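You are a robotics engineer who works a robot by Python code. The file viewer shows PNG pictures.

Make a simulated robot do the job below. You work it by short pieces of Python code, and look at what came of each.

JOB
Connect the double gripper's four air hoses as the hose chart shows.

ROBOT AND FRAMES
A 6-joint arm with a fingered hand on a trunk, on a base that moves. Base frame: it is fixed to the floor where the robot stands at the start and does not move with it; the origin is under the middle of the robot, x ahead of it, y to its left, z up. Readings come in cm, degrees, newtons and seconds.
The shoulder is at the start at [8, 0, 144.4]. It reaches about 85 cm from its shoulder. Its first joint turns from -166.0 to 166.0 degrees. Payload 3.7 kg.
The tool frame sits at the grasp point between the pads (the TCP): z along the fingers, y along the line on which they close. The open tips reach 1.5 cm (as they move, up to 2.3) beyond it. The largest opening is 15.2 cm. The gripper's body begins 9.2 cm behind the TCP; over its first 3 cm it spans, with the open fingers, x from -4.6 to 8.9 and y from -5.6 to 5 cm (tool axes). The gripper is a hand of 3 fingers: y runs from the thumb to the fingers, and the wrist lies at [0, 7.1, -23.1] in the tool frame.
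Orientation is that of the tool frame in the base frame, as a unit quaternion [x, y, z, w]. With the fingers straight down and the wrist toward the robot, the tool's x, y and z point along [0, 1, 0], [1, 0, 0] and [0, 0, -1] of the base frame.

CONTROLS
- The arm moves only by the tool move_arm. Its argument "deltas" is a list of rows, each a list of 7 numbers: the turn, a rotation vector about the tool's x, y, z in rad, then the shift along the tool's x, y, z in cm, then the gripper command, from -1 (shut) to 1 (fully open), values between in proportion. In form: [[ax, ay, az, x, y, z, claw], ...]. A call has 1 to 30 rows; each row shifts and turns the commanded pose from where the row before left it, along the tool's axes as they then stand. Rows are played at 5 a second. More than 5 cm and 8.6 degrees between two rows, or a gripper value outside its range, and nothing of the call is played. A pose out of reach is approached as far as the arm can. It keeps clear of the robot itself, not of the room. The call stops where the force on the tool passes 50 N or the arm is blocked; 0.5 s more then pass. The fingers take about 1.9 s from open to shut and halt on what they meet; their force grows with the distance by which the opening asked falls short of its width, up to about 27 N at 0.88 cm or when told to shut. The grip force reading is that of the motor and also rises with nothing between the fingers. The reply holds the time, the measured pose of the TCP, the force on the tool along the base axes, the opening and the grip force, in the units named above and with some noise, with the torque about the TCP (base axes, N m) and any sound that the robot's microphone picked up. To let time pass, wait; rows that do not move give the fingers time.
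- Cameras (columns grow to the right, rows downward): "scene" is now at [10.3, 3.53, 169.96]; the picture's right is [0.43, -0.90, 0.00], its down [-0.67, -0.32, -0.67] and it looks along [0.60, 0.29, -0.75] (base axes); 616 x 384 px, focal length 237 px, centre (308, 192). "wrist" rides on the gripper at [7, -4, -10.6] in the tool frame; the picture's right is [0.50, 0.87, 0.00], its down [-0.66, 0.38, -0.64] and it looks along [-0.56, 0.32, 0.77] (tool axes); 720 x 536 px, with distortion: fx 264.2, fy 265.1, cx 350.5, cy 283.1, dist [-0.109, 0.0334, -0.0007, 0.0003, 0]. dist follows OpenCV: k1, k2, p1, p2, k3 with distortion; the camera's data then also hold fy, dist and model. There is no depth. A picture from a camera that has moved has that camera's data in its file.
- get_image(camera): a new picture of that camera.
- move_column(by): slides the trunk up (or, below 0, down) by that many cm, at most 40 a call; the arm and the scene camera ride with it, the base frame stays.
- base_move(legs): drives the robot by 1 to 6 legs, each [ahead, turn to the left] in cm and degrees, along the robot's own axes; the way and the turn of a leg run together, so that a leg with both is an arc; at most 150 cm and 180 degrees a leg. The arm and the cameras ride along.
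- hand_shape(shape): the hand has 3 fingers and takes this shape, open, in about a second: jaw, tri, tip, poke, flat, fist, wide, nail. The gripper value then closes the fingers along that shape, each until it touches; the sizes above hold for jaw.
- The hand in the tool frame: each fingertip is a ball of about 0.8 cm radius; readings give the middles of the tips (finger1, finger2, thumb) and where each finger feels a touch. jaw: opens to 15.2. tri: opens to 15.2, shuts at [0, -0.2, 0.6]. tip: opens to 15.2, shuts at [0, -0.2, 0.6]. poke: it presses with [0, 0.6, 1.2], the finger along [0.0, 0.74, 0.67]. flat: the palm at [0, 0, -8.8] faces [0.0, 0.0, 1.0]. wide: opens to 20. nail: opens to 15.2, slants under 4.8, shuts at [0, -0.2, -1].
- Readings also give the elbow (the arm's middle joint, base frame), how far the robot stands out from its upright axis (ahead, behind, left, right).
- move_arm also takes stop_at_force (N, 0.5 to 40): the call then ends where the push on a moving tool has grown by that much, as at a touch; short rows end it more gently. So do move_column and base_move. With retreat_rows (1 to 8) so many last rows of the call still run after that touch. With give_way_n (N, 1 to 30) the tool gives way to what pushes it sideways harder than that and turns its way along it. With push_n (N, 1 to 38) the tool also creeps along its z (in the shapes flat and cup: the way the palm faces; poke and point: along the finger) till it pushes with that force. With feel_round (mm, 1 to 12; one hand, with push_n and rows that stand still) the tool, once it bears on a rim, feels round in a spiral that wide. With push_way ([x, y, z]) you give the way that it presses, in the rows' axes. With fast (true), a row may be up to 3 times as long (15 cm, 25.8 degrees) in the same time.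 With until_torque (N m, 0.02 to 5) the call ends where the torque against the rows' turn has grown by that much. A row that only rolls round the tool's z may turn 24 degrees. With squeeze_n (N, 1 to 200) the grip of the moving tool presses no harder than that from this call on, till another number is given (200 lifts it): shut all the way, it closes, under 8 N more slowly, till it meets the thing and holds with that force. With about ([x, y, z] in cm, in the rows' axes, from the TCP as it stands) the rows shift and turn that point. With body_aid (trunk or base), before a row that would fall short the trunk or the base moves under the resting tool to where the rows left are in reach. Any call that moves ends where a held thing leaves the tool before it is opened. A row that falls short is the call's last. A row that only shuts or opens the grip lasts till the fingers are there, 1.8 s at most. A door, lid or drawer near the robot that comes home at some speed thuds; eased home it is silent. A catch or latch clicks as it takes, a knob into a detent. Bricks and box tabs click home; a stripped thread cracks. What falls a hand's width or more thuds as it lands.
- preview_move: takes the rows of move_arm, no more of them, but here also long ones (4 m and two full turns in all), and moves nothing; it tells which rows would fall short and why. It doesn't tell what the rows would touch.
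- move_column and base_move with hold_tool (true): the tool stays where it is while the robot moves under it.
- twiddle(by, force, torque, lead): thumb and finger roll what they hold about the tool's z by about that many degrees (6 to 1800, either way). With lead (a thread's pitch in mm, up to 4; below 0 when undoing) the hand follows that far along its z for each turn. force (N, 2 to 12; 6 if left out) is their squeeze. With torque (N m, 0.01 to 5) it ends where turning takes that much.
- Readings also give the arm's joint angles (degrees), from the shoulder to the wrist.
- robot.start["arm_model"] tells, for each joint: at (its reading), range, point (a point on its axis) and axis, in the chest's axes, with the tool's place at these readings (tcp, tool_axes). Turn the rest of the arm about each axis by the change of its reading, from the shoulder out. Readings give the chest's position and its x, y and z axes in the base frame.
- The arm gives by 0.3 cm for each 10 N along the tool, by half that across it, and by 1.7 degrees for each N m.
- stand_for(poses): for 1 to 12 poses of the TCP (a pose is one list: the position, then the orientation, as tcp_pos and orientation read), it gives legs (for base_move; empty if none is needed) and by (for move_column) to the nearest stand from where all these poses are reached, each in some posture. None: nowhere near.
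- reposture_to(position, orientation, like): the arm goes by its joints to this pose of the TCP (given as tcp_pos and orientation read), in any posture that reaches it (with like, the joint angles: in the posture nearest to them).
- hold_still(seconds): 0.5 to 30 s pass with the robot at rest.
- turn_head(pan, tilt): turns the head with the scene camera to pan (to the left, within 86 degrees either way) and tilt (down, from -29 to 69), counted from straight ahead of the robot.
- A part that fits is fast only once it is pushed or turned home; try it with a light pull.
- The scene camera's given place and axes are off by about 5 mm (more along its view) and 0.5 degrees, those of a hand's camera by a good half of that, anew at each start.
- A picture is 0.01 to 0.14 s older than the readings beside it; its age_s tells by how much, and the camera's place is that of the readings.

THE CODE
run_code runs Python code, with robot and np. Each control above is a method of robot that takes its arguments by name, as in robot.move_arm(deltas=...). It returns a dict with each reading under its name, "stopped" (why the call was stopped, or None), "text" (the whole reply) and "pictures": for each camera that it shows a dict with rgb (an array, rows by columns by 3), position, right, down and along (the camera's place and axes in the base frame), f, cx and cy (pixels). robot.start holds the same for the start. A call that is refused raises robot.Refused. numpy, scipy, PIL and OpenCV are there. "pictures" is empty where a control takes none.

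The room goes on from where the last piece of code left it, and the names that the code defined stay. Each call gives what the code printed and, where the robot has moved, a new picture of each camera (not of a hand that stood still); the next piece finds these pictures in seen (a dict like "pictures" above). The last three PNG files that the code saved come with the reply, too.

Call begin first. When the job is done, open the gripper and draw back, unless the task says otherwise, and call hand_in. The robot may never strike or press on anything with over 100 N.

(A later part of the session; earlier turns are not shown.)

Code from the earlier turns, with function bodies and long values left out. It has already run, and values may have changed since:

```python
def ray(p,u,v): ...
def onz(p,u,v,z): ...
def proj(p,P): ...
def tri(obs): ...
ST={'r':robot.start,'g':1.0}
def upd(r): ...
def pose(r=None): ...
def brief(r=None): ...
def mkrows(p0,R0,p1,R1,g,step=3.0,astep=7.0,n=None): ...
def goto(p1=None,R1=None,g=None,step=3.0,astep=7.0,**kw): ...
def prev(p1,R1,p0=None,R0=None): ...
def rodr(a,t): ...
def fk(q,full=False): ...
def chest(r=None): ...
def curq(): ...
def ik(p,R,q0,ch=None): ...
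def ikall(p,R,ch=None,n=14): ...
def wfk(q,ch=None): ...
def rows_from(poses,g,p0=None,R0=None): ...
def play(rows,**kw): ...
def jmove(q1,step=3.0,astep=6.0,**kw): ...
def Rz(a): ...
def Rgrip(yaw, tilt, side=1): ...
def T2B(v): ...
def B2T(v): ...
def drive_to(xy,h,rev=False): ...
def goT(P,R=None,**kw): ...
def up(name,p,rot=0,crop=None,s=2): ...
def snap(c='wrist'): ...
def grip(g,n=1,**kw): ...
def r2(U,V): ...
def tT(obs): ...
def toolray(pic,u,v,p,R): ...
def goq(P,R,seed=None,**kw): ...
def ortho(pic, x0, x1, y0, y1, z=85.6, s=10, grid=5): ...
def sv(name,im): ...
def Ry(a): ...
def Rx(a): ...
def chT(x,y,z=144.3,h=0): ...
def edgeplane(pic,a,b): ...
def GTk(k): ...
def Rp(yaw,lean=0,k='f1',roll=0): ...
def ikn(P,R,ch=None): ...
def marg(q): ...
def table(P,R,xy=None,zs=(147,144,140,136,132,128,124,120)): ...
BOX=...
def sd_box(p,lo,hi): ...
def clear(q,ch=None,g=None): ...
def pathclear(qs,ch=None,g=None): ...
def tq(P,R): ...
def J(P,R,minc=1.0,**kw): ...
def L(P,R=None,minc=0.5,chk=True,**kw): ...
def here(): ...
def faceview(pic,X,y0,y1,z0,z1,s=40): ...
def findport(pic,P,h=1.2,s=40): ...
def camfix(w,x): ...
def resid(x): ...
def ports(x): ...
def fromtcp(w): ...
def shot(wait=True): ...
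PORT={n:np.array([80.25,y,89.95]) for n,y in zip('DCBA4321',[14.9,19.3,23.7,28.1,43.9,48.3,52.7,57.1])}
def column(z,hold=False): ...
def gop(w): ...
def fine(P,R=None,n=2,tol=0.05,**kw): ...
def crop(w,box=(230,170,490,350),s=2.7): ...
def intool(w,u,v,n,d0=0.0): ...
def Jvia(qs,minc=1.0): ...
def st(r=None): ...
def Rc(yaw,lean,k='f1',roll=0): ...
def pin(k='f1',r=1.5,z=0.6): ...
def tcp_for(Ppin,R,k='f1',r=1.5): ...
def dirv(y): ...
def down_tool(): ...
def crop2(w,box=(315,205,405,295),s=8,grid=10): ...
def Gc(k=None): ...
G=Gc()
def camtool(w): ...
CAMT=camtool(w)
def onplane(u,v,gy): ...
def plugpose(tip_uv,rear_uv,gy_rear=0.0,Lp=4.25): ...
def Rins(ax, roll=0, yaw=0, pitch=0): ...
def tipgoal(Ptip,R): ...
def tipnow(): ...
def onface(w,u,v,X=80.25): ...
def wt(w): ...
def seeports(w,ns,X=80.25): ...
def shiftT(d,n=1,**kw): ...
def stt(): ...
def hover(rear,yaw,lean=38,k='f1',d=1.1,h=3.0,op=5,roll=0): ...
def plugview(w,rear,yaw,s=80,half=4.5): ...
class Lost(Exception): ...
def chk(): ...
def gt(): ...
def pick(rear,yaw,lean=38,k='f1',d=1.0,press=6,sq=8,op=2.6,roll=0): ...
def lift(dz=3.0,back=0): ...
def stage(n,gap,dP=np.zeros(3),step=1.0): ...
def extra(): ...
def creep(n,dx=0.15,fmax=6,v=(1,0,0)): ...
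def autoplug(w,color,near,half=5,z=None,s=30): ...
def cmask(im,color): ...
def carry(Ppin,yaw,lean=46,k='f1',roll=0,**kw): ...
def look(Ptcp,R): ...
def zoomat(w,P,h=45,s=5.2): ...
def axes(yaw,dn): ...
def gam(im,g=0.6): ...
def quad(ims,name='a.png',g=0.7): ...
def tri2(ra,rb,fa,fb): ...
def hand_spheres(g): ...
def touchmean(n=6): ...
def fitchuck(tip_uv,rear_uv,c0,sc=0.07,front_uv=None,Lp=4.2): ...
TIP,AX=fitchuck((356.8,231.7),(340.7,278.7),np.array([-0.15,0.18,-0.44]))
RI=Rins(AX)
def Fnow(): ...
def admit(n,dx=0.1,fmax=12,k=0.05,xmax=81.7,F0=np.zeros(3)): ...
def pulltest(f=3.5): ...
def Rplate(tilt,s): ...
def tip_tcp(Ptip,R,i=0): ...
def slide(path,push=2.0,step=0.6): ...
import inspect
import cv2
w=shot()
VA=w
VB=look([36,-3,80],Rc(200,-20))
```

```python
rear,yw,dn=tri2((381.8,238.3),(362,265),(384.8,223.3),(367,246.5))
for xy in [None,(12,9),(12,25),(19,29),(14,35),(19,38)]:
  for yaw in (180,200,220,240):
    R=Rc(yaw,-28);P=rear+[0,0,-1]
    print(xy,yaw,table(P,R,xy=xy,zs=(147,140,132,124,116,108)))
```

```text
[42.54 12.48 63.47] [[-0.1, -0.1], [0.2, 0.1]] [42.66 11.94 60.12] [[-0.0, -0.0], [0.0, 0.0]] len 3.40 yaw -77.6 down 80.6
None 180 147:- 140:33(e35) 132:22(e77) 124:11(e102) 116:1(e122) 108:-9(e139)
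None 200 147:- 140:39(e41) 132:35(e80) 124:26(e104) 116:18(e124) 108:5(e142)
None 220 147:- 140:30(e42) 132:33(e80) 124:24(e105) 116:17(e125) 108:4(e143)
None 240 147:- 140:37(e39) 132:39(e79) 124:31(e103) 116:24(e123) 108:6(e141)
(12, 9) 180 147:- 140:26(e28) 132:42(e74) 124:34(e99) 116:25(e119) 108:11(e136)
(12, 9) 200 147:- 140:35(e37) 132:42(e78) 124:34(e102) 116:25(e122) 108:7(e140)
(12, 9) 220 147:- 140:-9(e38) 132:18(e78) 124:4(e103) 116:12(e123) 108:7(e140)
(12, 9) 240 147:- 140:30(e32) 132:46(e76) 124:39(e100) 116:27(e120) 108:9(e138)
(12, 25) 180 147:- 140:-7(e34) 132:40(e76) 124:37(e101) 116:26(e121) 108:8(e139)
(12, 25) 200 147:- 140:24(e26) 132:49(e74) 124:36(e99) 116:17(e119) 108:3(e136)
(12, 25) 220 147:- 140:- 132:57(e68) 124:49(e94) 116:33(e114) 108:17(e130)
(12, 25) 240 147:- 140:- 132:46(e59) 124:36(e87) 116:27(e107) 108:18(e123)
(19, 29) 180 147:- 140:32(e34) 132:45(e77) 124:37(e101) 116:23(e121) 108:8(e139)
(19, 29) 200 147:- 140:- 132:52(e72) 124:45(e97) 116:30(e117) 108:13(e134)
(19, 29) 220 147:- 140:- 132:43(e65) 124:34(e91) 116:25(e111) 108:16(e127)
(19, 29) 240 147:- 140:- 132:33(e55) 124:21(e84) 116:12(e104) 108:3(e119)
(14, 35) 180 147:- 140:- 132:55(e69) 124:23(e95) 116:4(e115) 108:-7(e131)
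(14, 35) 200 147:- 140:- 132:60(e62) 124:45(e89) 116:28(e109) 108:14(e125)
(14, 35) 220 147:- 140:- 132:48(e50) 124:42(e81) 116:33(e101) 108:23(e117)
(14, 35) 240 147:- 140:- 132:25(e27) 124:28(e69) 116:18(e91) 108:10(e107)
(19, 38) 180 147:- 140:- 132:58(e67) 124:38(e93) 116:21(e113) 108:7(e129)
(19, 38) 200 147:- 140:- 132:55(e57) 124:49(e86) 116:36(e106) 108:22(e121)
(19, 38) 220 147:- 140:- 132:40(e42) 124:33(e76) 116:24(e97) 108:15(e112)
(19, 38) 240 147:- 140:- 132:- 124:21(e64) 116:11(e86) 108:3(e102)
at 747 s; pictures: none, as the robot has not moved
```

```python
print(TIP,AX)
zs=(147,140,136,132,128,124)
for xy in [(19,29),(19,24),(19,34)]:
    print(xy)
    for n in ('4','1') if '4' in PORT else (4,1):
        print(' port',n,table(tipgoal(PORT[n]+[1.2,0,0],RI),RI,xy=xy,zs=zs))
    for P,yaw,lean in [([42.5,12.5,62.5],200,-28),([39,14,80],200,-20),([40,18,92],210,-10),([45,24,95],250,10),([52,30,95],290,30),([60,38,95],330,50),([70,43,93],360,70)]:
        print(' ',P,yaw,lean,table(P,Rc(yaw,lean),xy=xy,zs=zs))
```

```text
[0.52 0.21 3.66] [0.17 0.14 0.98]
(19, 29)
 port 4 147:52(e54) 140:68(e79) 136:58(e89) 132:48(e99) 128:41(e106) 124:34(e113)
 port 1 147:12(e27) 140:63(e65) 136:71(e76) 132:61(e86) 128:53(e94) 124:46(e101)
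  [42.5, 12.5, 62.5] 200 -28 147:- 140:- 136:53(e55) 132:52(e72) 128:48(e86) 124:45(e97)
  [39, 14, 80] 200 -20 147:44(e89) 140:39(e108) 136:29(e118) 132:20(e127) 128:12(e135) 124:4(e143)
  [40, 18, 92] 210 -10 147:21(e126) 140:6(e141) 136:-2(e149) 132:-10(e157) 128:-17(e164) 124:-24(e171)
  [45, 24, 95] 250 10 147:14(e133) 140:0(e147) 136:-7(e154) 132:-14(e161) 128:-20(e167) 124:-36(e172)
  [52, 30, 95] 290 30 147:23(e124) 140:9(e138) 136:3(e144) 132:-3(e150) 128:-9(e156) 124:-22(e160)
  [60, 38, 95] 330 50 147:35(e112) 140:20(e127) 136:13(e134) 132:7(e140) 128:1(e146) 124:-4(e151)
  [70, 43, 93] 360 70 147:58(e86) 140:43(e104) 136:34(e113) 132:27(e120) 128:20(e127) 124:13(e134)
(19, 24)
 port 4 147:46(e48) 140:71(e75) 136:61(e86) 132:52(e95) 128:44(e103) 124:37(e110)
 port 1 147:- 140:52(e54) 136:66(e68) 132:69(e78) 128:60(e87) 124:53(e94)
  [42.5, 12.5, 62.5] 200 -28 147:- 140:32(e34) 136:51(e60) 132:45(e77) 128:40(e90) 124:37(e101)
  [39, 14, 80] 200 -20 147:37(e92) 140:31(e111) 136:26(e121) 132:17(e130) 128:8(e139) 124:-0(e147)
  [40, 18, 92] 210 -10 147:19(e128) 140:3(e144) 136:-5(e152) 132:-14(e161) 128:-22(e169) 124:-31(e178)
  [45, 24, 95] 250 10 147:-8(e133) 140:-5(e147) 136:-7(e154) 132:-14(e161) 128:-20(e167) 124:-35(e171)
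  [52, 30, 95] 290 30 147:15(e121) 140:13(e134) 136:7(e140) 132:1(e146) 128:-8(e151) 124:-20(e155)
  [60, 38, 95] 330 50 147:39(e108) 140:25(e122) 136:18(e129) 132:12(e135) 128:7(e140) 124:2(e145)
  [70, 43, 93] 360 70 147:62(e83) 140:46(e101) 136:38(e109) 132:30(e117) 128:23(e124) 124:17(e130)
(19, 34)
 port 4 147:54(e56) 140:66(e81) 136:56(e91) 132:47(e100) 128:39(e108) 124:32(e115)
 port 1 147:41(e43) 140:70(e72) 136:64(e83) 132:55(e92) 128:47(e100) 124:40(e107)
  [42.5, 12.5, 62.5] 200 -28 147:- 140:- 136:43(e45) 132:58(e65) 128:54(e80) 124:50(e92)
  [39, 14, 80] 200 -20 147:51(e84) 140:44(e103) 136:34(e113) 132:26(e121) 128:18(e129) 124:10(e137)
  [40, 18, 92] 210 -10 147:25(e122) 140:11(e136) 136:3(e144) 132:-4(e151) 128:-10(e157) 124:-16(e163)
  [45, 24, 95] 250 10 147:16(e131) 140:2(e145) 136:-5(e152) 132:-11(e158) 128:-17(e164) 124:-32(e168)
  [52, 30, 95] 290 30 147:21(e126) 140:8(e139) 136:1(e146) 132:-6(e153) 128:-11(e158) 124:-24(e162)
  [60, 38, 95] 330 50 147:32(e115) 140:17(e130) 136:10(e137) 132:3(e144) 128:-3(e150) 124:-8(e155)
  [70, 43, 93] 360 70 147:56(e88) 140:41(e106) 136:33(e114) 132:25(e122) 128:18(e129) 124:11(e136)
at 747 s; pictures: none, as the robot has not moved
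```

```python
L([38,-5,97],Rc(200,-10))
print(ST['r']['stands out'])
drive_to(T2B([19,29,0]),9.2)
print(here(),chest()[0])
```

```text
off by [ 0.2  -0.33  0.08] 0.7
[26.8, 26.8, 30.4, 30.4]
[[0, 91.70653352862047], [19.733023667641433, 0], [0, -90.60653352862045]] None [13.67, 31.69, 9.3] [18.56 29.1   0.  ]
[38.07 15.25 96.99] [ 13.71  31.67 147.01]
at 758 s; pictures: scene, wrist
```

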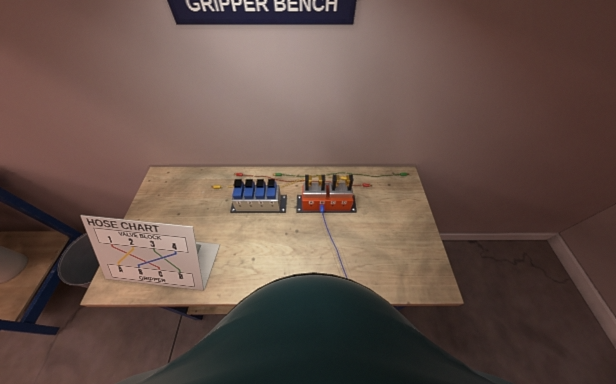

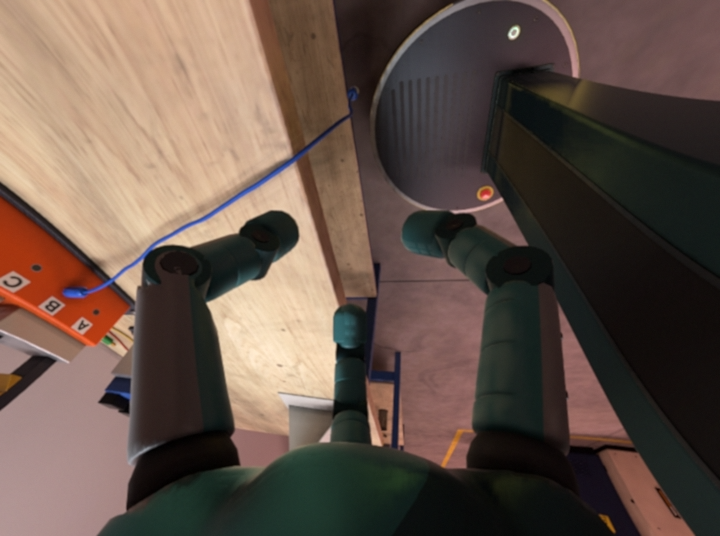

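```python
BOX['apron']=([48.5,-20,66],[100,102,81.5])
R=Rc(200,-28)
L([35,10,81],R)
column(132)
print(here())
VA=look([36.5,10.3,64],R)
VB=look([37.5,14,62],R)
quad([zoomat(VA,rear+[0,0,-1.5]),zoomat(VB,rear+[0,0,-1.5])])
```

```text
[34.86  9.92 66.12]
at 765 s; pictures: scene, wrist, a.png
```

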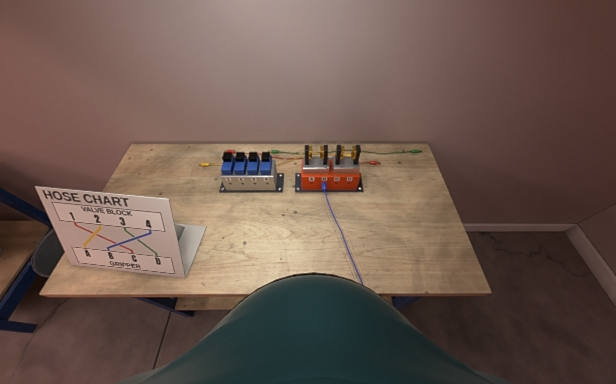

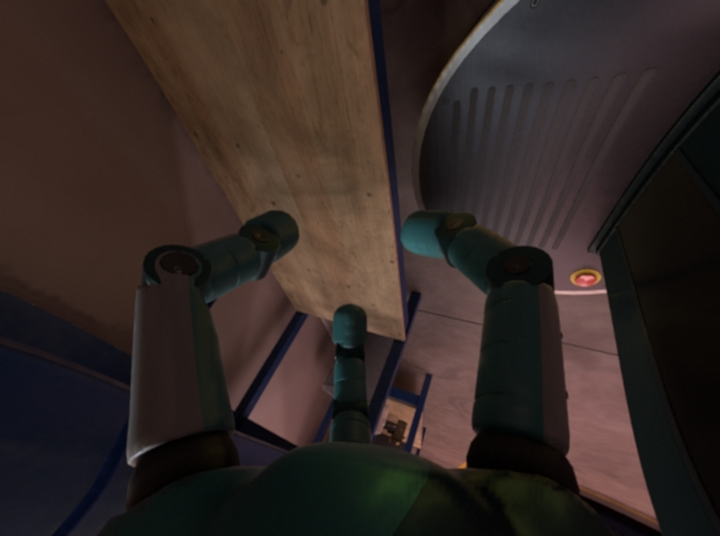

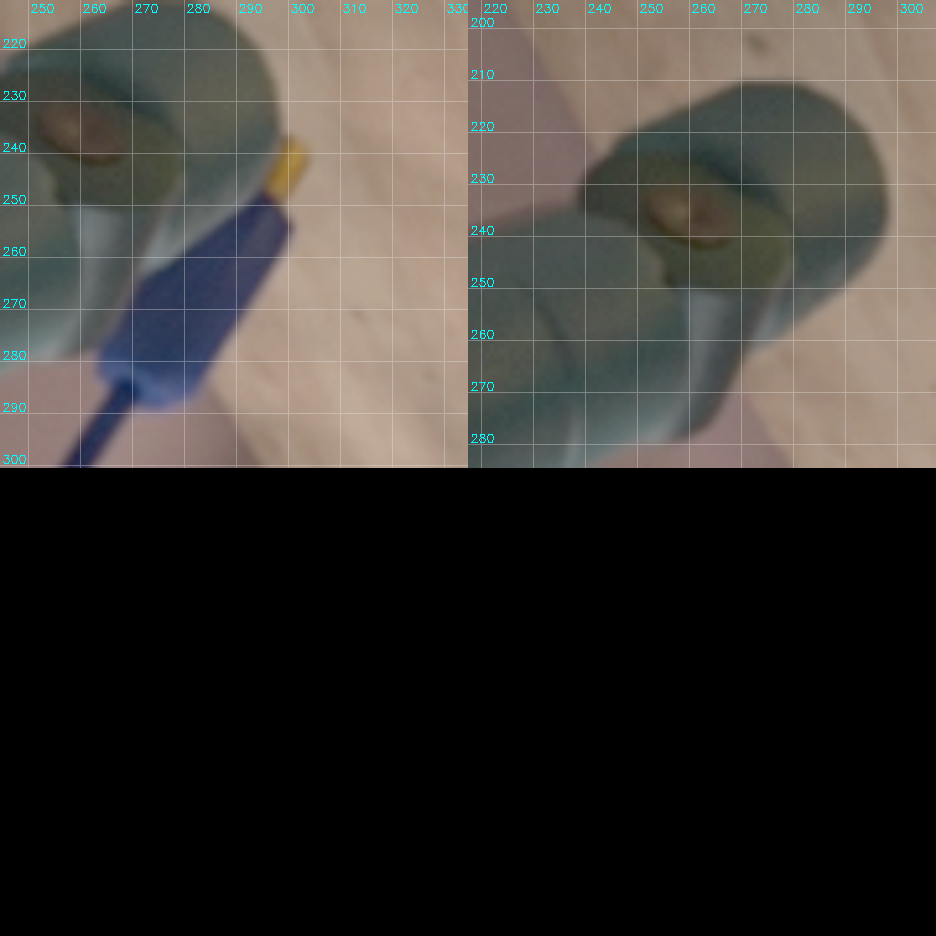

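```python
VB=look([37.5,7.5,65],R)
quad([zoomat(VA,rear+[0,0,-1.5]),zoomat(VB,rear+[0,0,-1.5])])
```

```text
at 767 s; pictures: scene, wrist, a.png
```

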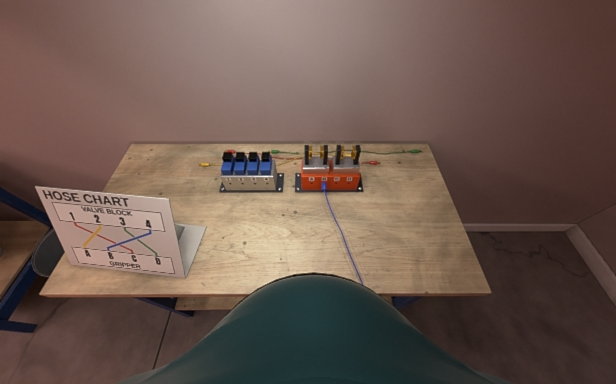

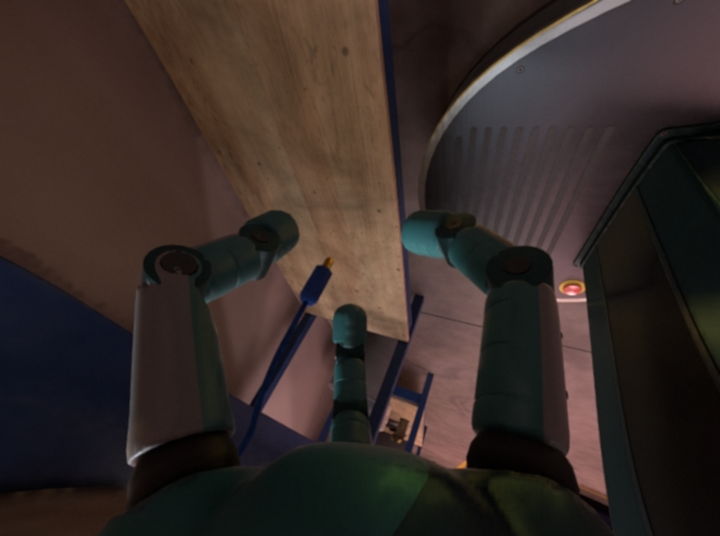

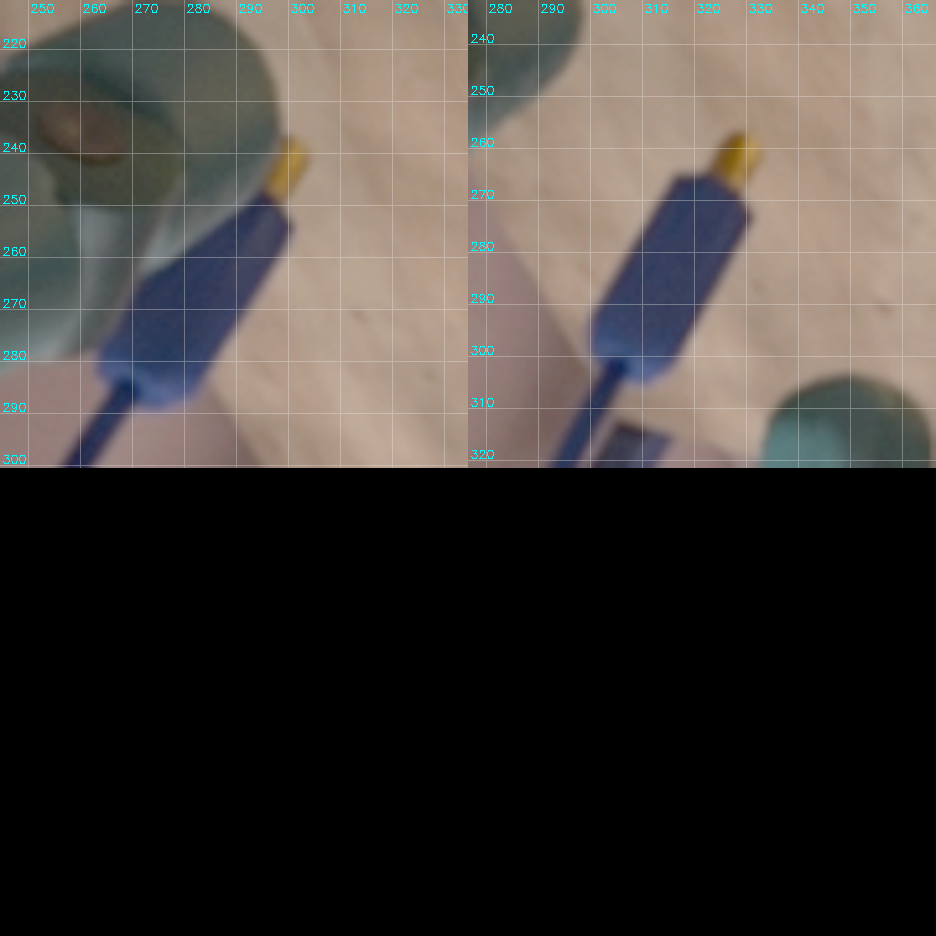

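```python
rear,yw,dn=tri2((271.5,283),(307.3,299),(300.7,239.5),(329.5,259.5))
a,_=axes(yw,dn)
R=Rc(200,-28);n=dirv(200)
T=rear+1.15*a-B2T(R@np.array([0,0,0.55]))
print(T,clear(tq(T,R)))
VC=VA
VA=look(T+3.5*n+[0,0,1.0],R)
quad([zoomat(VA,rear+[0,0,-1.5]),zoomat(VB,rear+[0,0,-1.5])])
print(proj(wt(VA),T2B(rear)),proj(wt(VA),T2B(rear+4.2*a)))
```

```text
[42.86 12.78 64.14] [[0.5, -1.2], [-0.5, 1.0]] [43.26 12.94 59.72] [[0.3, -0.4], [-0.2, 0.4]] len 4.44 yaw 22.4 down 84.4
[42.72 12.73 63.48] {'table': 5.326939535362444, 'wall': 60.015965555894326, 'grip': 38.01162740394597, 'gripjaw': 42.84073465161797, 'gripfing': 45.232494631214, 'valve': 46.935892036735545, 'valve2': 48.9777309145878, 'valve3': 52.540967537207685, 'apron': 2.2543151214066626, 'chart': 34.47460283661632}
[[300.92 274.65]] [[327.69 231.07]]
at 768 s; pictures: scene, wrist, a.png
```

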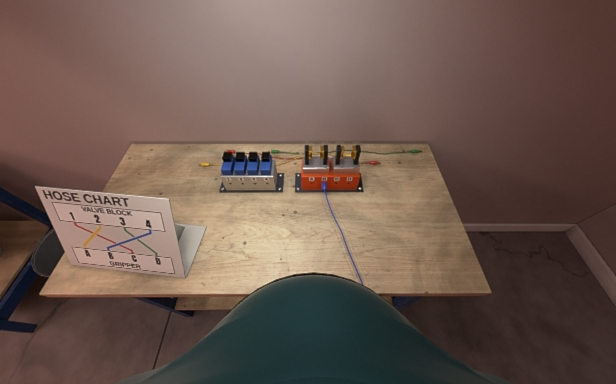

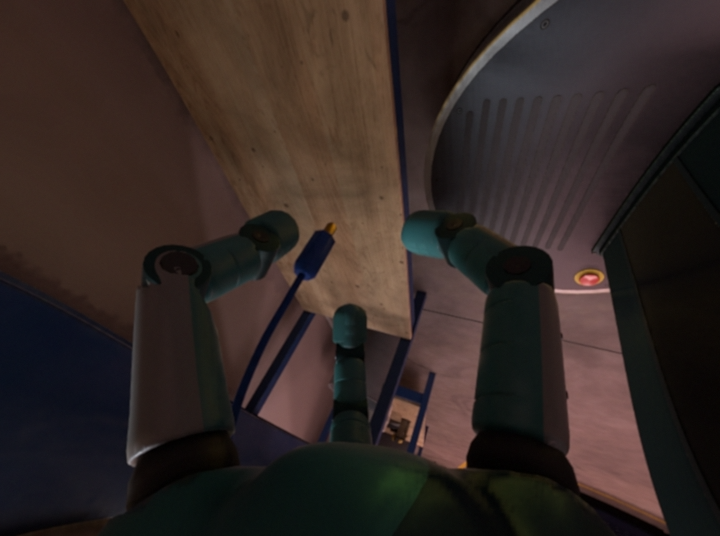

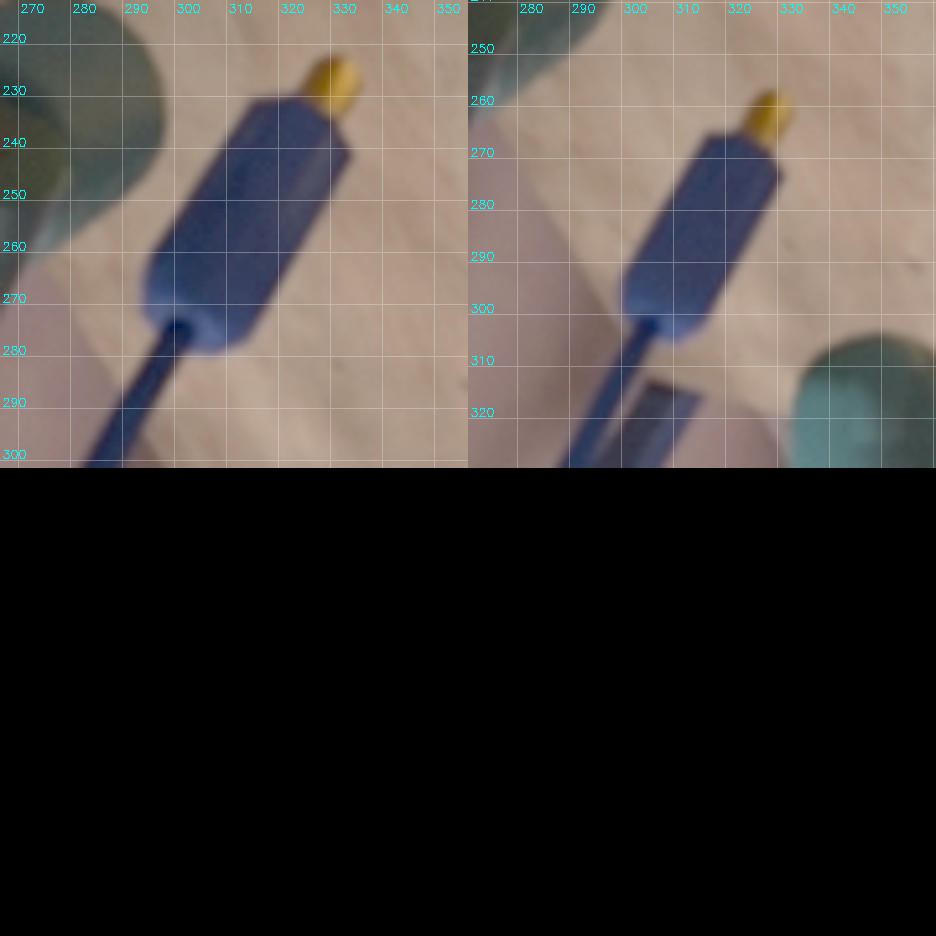

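```python
rear,e=tT([(wt(VC),271.5,283),(wt(VB),307.3,299),(wt(VA),303.5,272)]);tip,e2=tT([(wt(VC),300.7,239.5),(wt(VB),329.5,259.5),(wt(VA),331.5,225.5)])
print(rear,e,tip,e2,np.linalg.norm(tip-rear))
a=(tip-rear)/np.linalg.norm(tip-rear);print(a)
R=Rc(200,-30);n=dirv(200)
T=rear+1.15*a-B2T(R@np.array([0,0,0.55]));print(T)
L(T+3*n,R,chk=False);grip(gop(3.2),3)
L(T,R,chk=False,step=0.5,stop_at_force=2.5);fine(T,R)
w=shot();gt();quad([crop2(w,(300,200,400,300),5)])
print(proj(wt(w),T2B(rear)),proj(wt(w),T2B(tip)))
```

```text
[42.34 12.2  64.43] [[0.2, -2.1], [0.8, 1.0], [-1.2, 1.1]] [42.52 12.11 60.42] [[-0.3, -1.7], [1.0, 0.5], [-0.9, 1.2]] 4.017566770123451
[ 0.04 -0.02 -1.  ]
[42.13 12.08 63.76]
  G tips [[2.37, 0.01, -0.53], [-1.19, -1.97, -0.51], [-1.24, 2.07, -0.61]] touch [] op 3.15 gf 0.1 F [-0.    0.23  0.12] z 63.71
[[343.06 285.72]] [[371.28 231.26]]
at 775 s; pictures: scene, wrist, a.png
```

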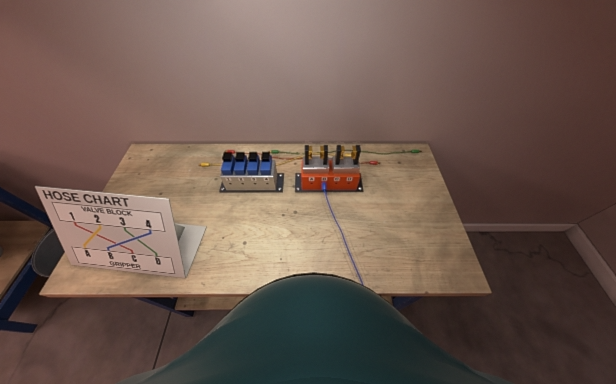

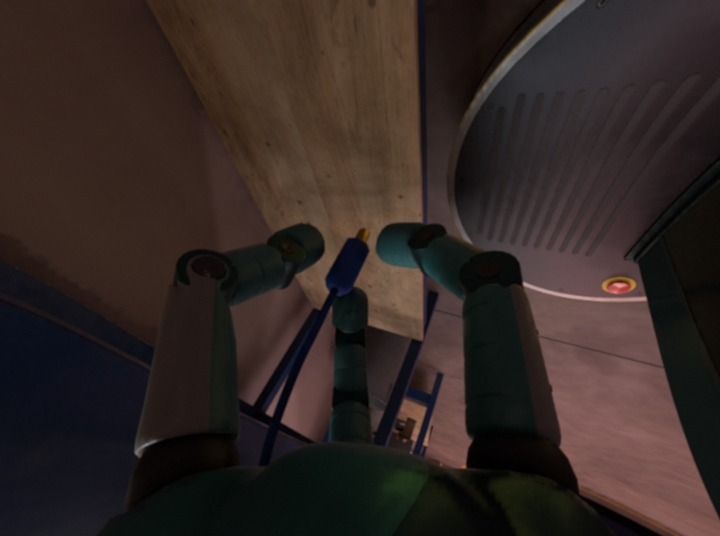

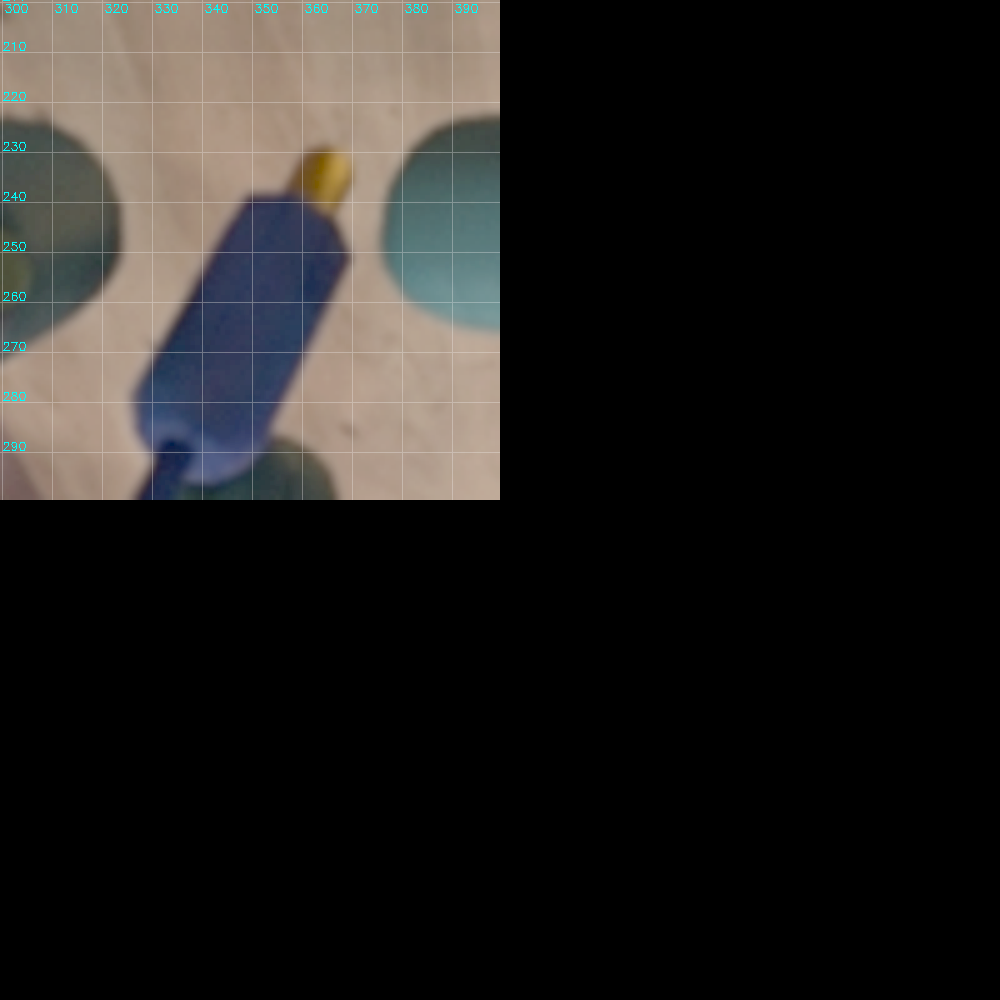

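```python
rear,e=tT([(wt(w),337.5,285),(wt(VB),307.3,299),(wt(VA),303.5,272)]);tip,e2=tT([(wt(w),365,232),(wt(VB),329.5,259.5),(wt(VA),331.5,225.5)])
print(rear,e,tip,e2,np.linalg.norm(tip-rear))
a=(tip-rear)/np.linalg.norm(tip-rear)
T=rear+1.15*a-B2T(R@np.array([0,0,0.55]));print(T,here())
fine(T,R)
ims=[crop2(shot(),(300,200,400,300),5)]
grip(gop(2.0),4);gt();ims.append(crop2(shot(),(300,200,400,300),5))
grip(-1,6,squeeze_n=7);gt();ims.append(crop2(shot(),(300,200,400,300),5))
quad(ims)
```

```text
[43.24 13.25 63.71] [[1.5, -0.7], [0.2, -0.8], [-1.6, 1.6]] [43.3  12.94 59.57] [[2.2, -0.7], [0.1, -1.0], [-2.0, 1.9]] 4.151849561561356
[43.   13.07 63.04] [42.3  12.07 63.71]
  G tips [[1.73, -0.08, -0.6], [-0.82, -1.51, -0.63], [-0.9, 1.55, -0.67]] touch [] op 2.06 gf 0.1 F [-0.19 -0.14 -0.2 ] z 63.21
  G tips [[1.37, -0.05, -0.48], [-0.58, -1.17, -0.48], [-0.74, 1.17, -0.56]] touch [[0.79, 0.2, -0.6], [-0.49, -0.56, -0.37], [-0.42, 0.67, -0.51]] op 1.29 gf 6.9 F [ 0.22 -0.16 -0.29] z 63.21
at 782 s; pictures: scene, wrist, a.png
```

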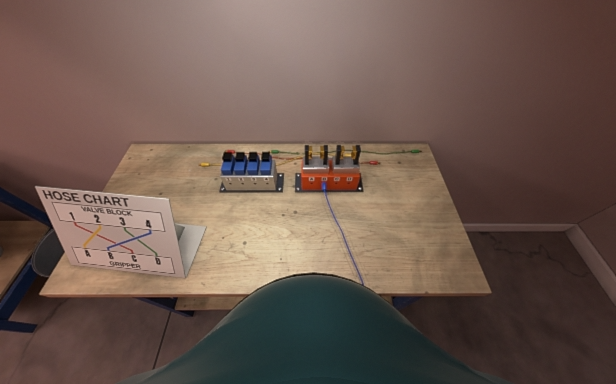

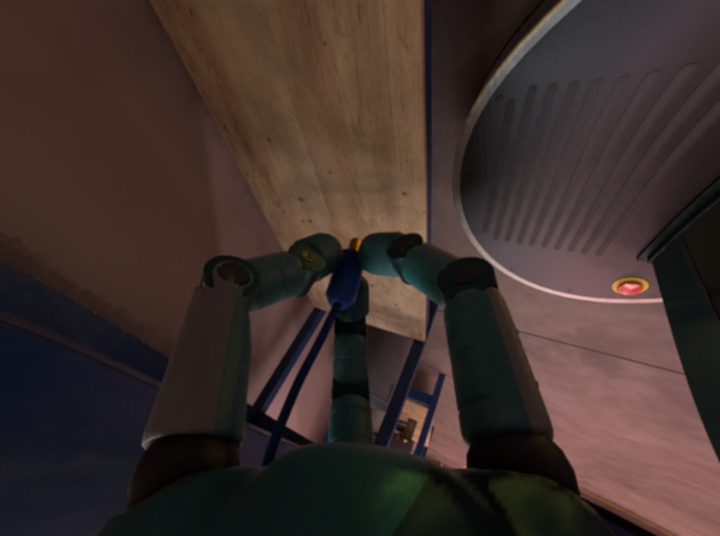

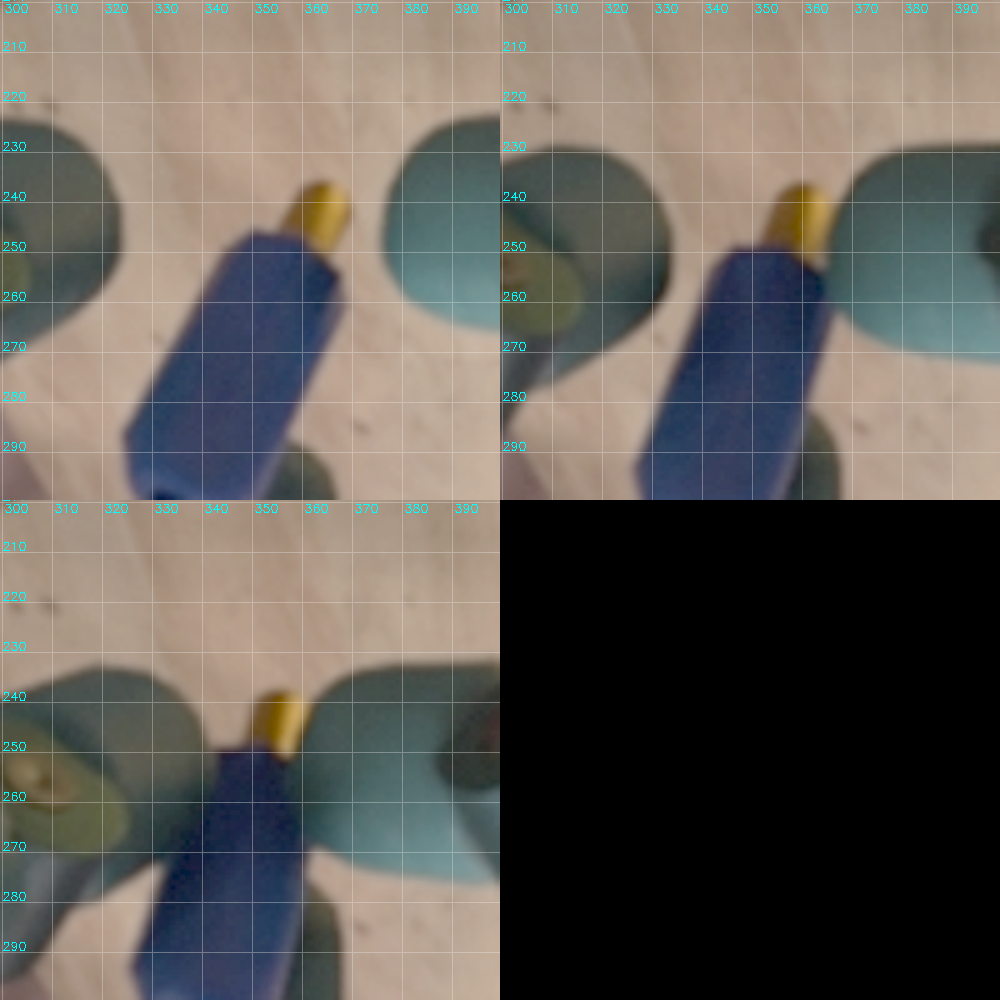

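```python
grip(gop(2.4),4)
shiftT([-0.15,-0.15,1.0],3)
ims=[crop2(shot(),(300,210,400,310),5)]
grip(gop(2.0),3);gt();ims.append(crop2(shot(),(300,210,400,310),5))
grip(-1,6,squeeze_n=7);gt();ims.append(crop2(shot(),(300,210,400,310),5))
quad(ims)
```

```text
G tips [[1.86, 0.04, -0.61], [-0.95, -1.55, -0.67], [-0.86, 1.31, -0.61]] touch [] op 1.85 gf 0.0 F [-0.04 -0.06 -0.06] z 64.14
  G tips [[1.43, 0.14, -0.49], [-0.88, -1.44, -0.48], [-0.29, 0.44, -0.41]] touch [[0.93, -0.25, -0.68], [-0.3, -1.04, -0.36], [0.03, -0.1, -0.41]] op 0.96 gf 6.8 F [-0.24  0.05 -0.09] z 64.14
at 792 s; pictures: scene, wrist, a.png
```

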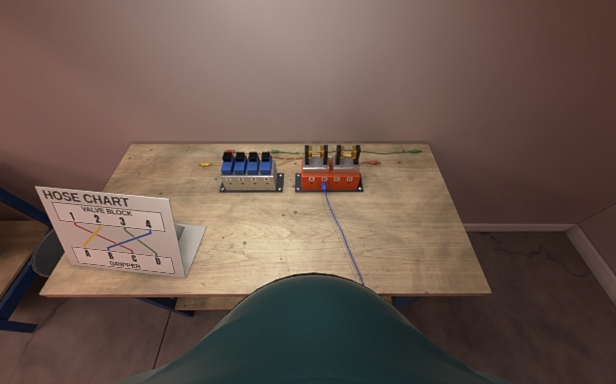

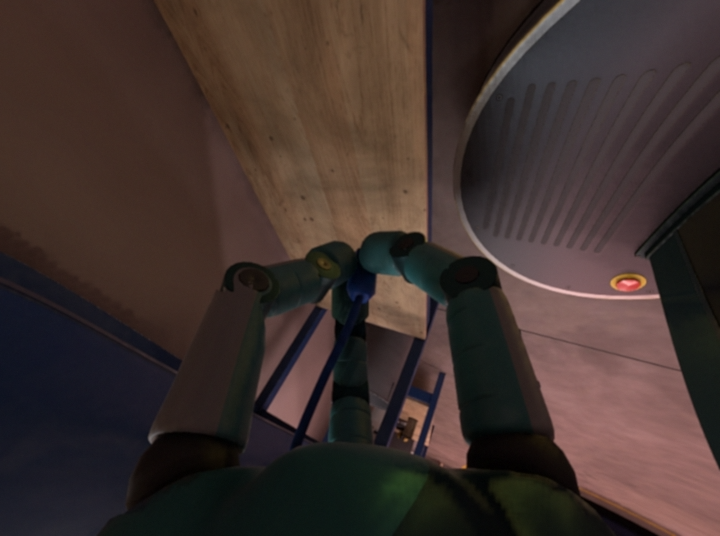

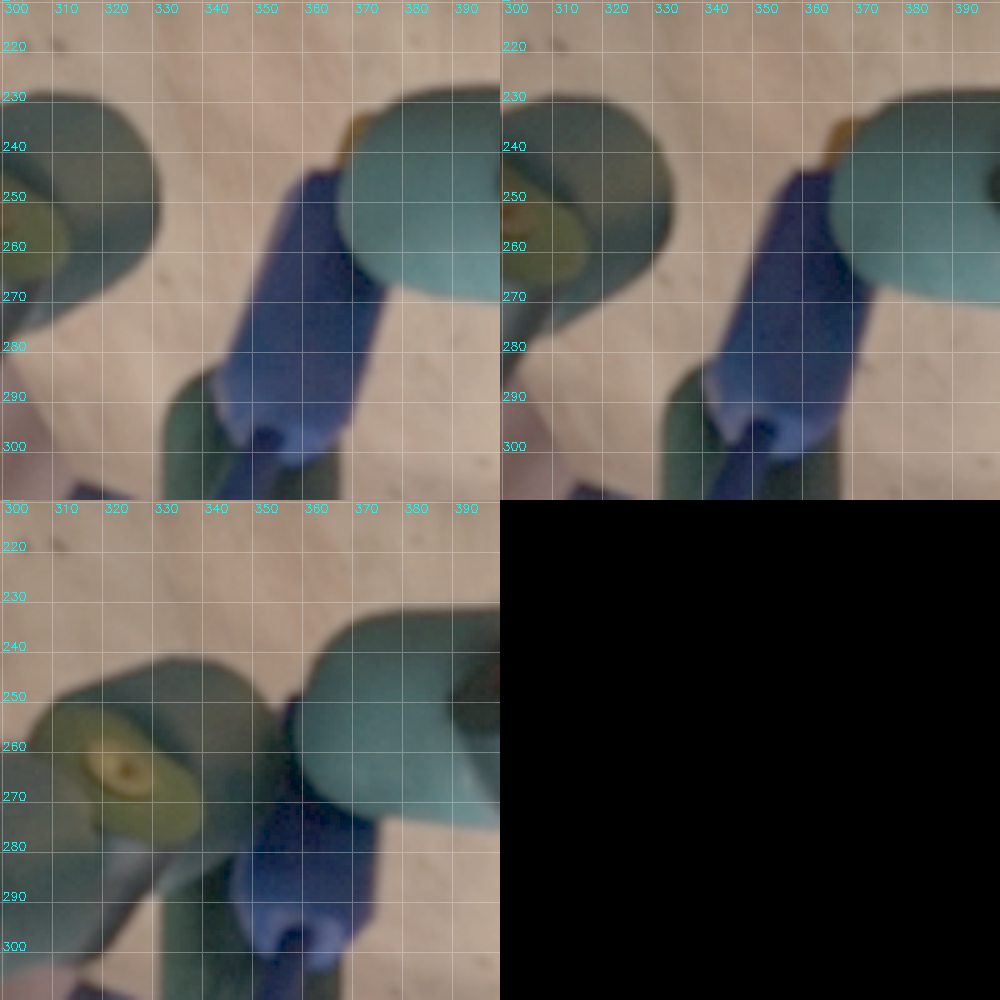

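```python
grip(gop(2.8),5)
p,Rn=pose()
d=B2T(Rn@G.T@np.array([0.3,-0.6,0]));print(d)
d[2]=0.1
shiftT(d,3);robot.hold_still(seconds=1.5)
w=shot();gt()
def gpt(u,v,gz):
    o,dd=ray(CAMT,u,v);o=G@o;dd=G@dd;return o+dd*(gz-o[2])/dd[2]
im=crop2(w,(300,210,400,310),7)
# ideal plug: centred, vertical in world
aG=G@Rn.T@np.array([0,0,-1.]);c=np.array([0,0,-0.5])
for s_ in(-1.15,1.85,3.05):
    uv=proj(CAMT,G.T@(c+s_*aG))[0];print(s_,uv);cv2.circle(im,(int((uv[0]-300+.5)*7),int((uv[1]-210+.5)*7)),5,(0,255,0),-1)
sv('a.png',im)
```

```text
[-0.45  0.47 -0.15]
  G tips [[2.29, -0.01, -0.71], [-0.98, -1.82, -0.63], [-1.14, 1.87, -0.63]] touch [] op 2.8 gf 0.0 F [0.16 0.05 0.2 ] z 64.20
-1.15 [339.27 284.21]
1.85 [364.27 243.62]
3.05 [372.8  229.79]
at 797 s; pictures: scene, wrist, a.png
```

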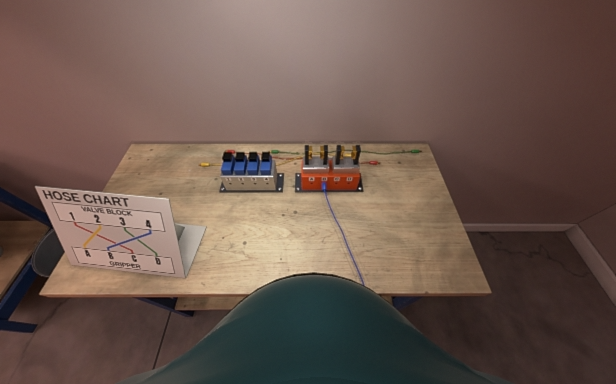

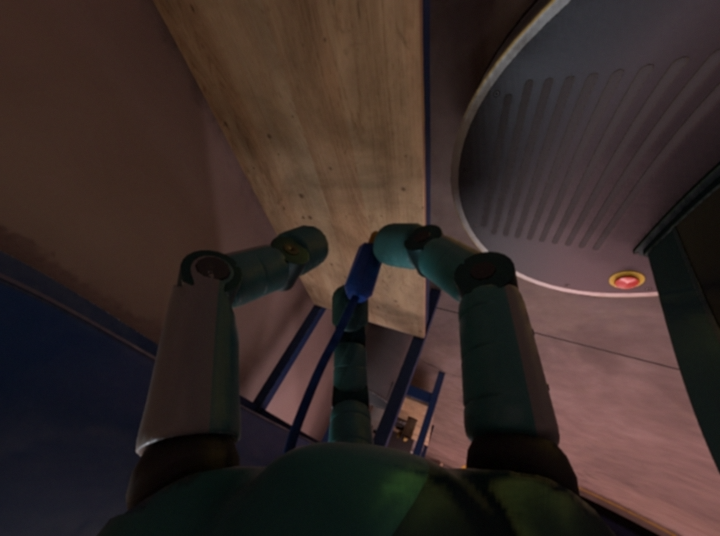

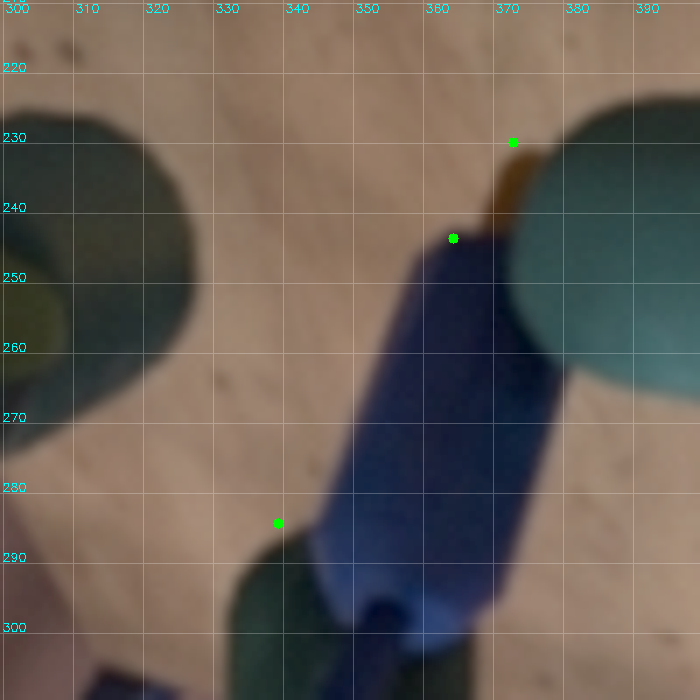

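```python
grip(gop(5),4);robot.hold_still(seconds=1.5)
V0=shot();P0=here()
VA=look(P0+2.5*n,R)
VB=look(P0+2.5*n+[0,0,4],R)
c=P0+[0.2,0.2,-1]
quad([zoomat(V0,c),zoomat(VA,c),zoomat(VB,c)])
```

```text
off by [-0.03 -0.02  0.3 ] 0.3
at 805 s; pictures: scene, wrist, a.png
```

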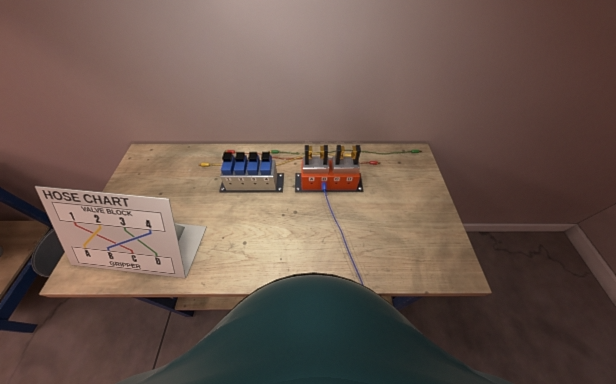

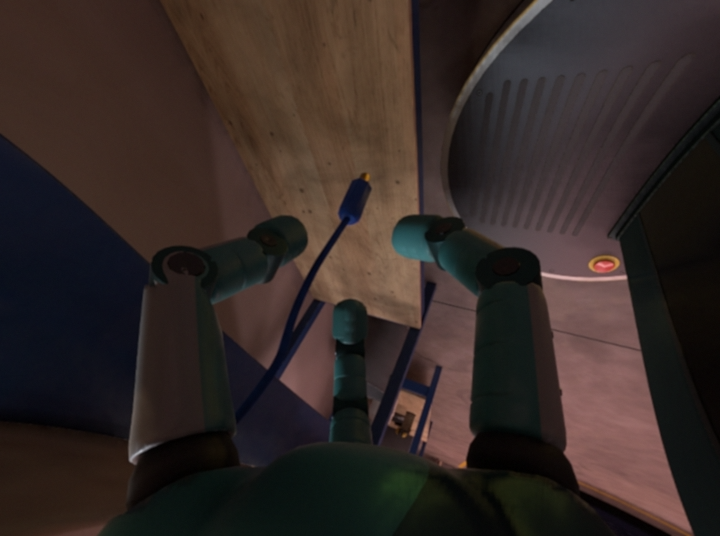

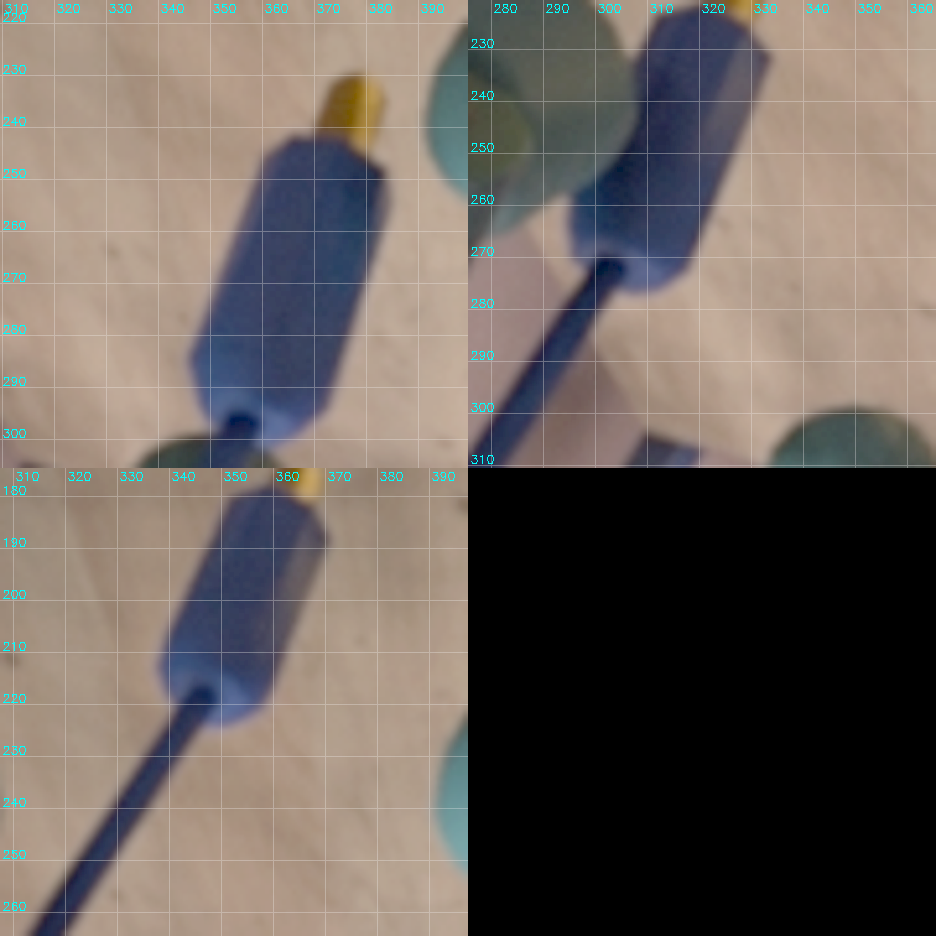

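```python
o=[(wt(V0),358,292),(wt(VA),307,268),(wt(VB),348.5,216)]
print(tT(o));print(tT(o[:2]));print(tT(o[1:]));print(tT([o[0],o[2]]))
print(P0, [B2T(v['p']) for v in (V0,VA,VB)])
ims=[]
for i in range(4):
    ims.append(crop2(shot(),(310,160,400,250),5));robot.hold_still(seconds=0.6)
quad(ims)
```

```text
(array([40.24, 10.21, 66.7 ]), [[-2.9, -14.8], [-2.9, 15.5], [4.5, -2.6]])
(array([39.14,  8.69, 67.62]), [[8.4, -18.4], [-6.6, 14.7]])
(array([41.92, 11.9 , 64.8 ]), [[1.4, 1.1], [-1.2, -1.0]])
(array([39.65,  9.5 , 67.73]), [[-5.0, 0.4], [3.2, -0.3]])
[42.5  13.45 64.2 ] [array([42.5 , 13.45, 64.2 ]), array([40.12, 12.56, 64.03]), array([40.12, 12.54, 68.46])]
at 809 s; pictures: scene, wrist, a.png
```

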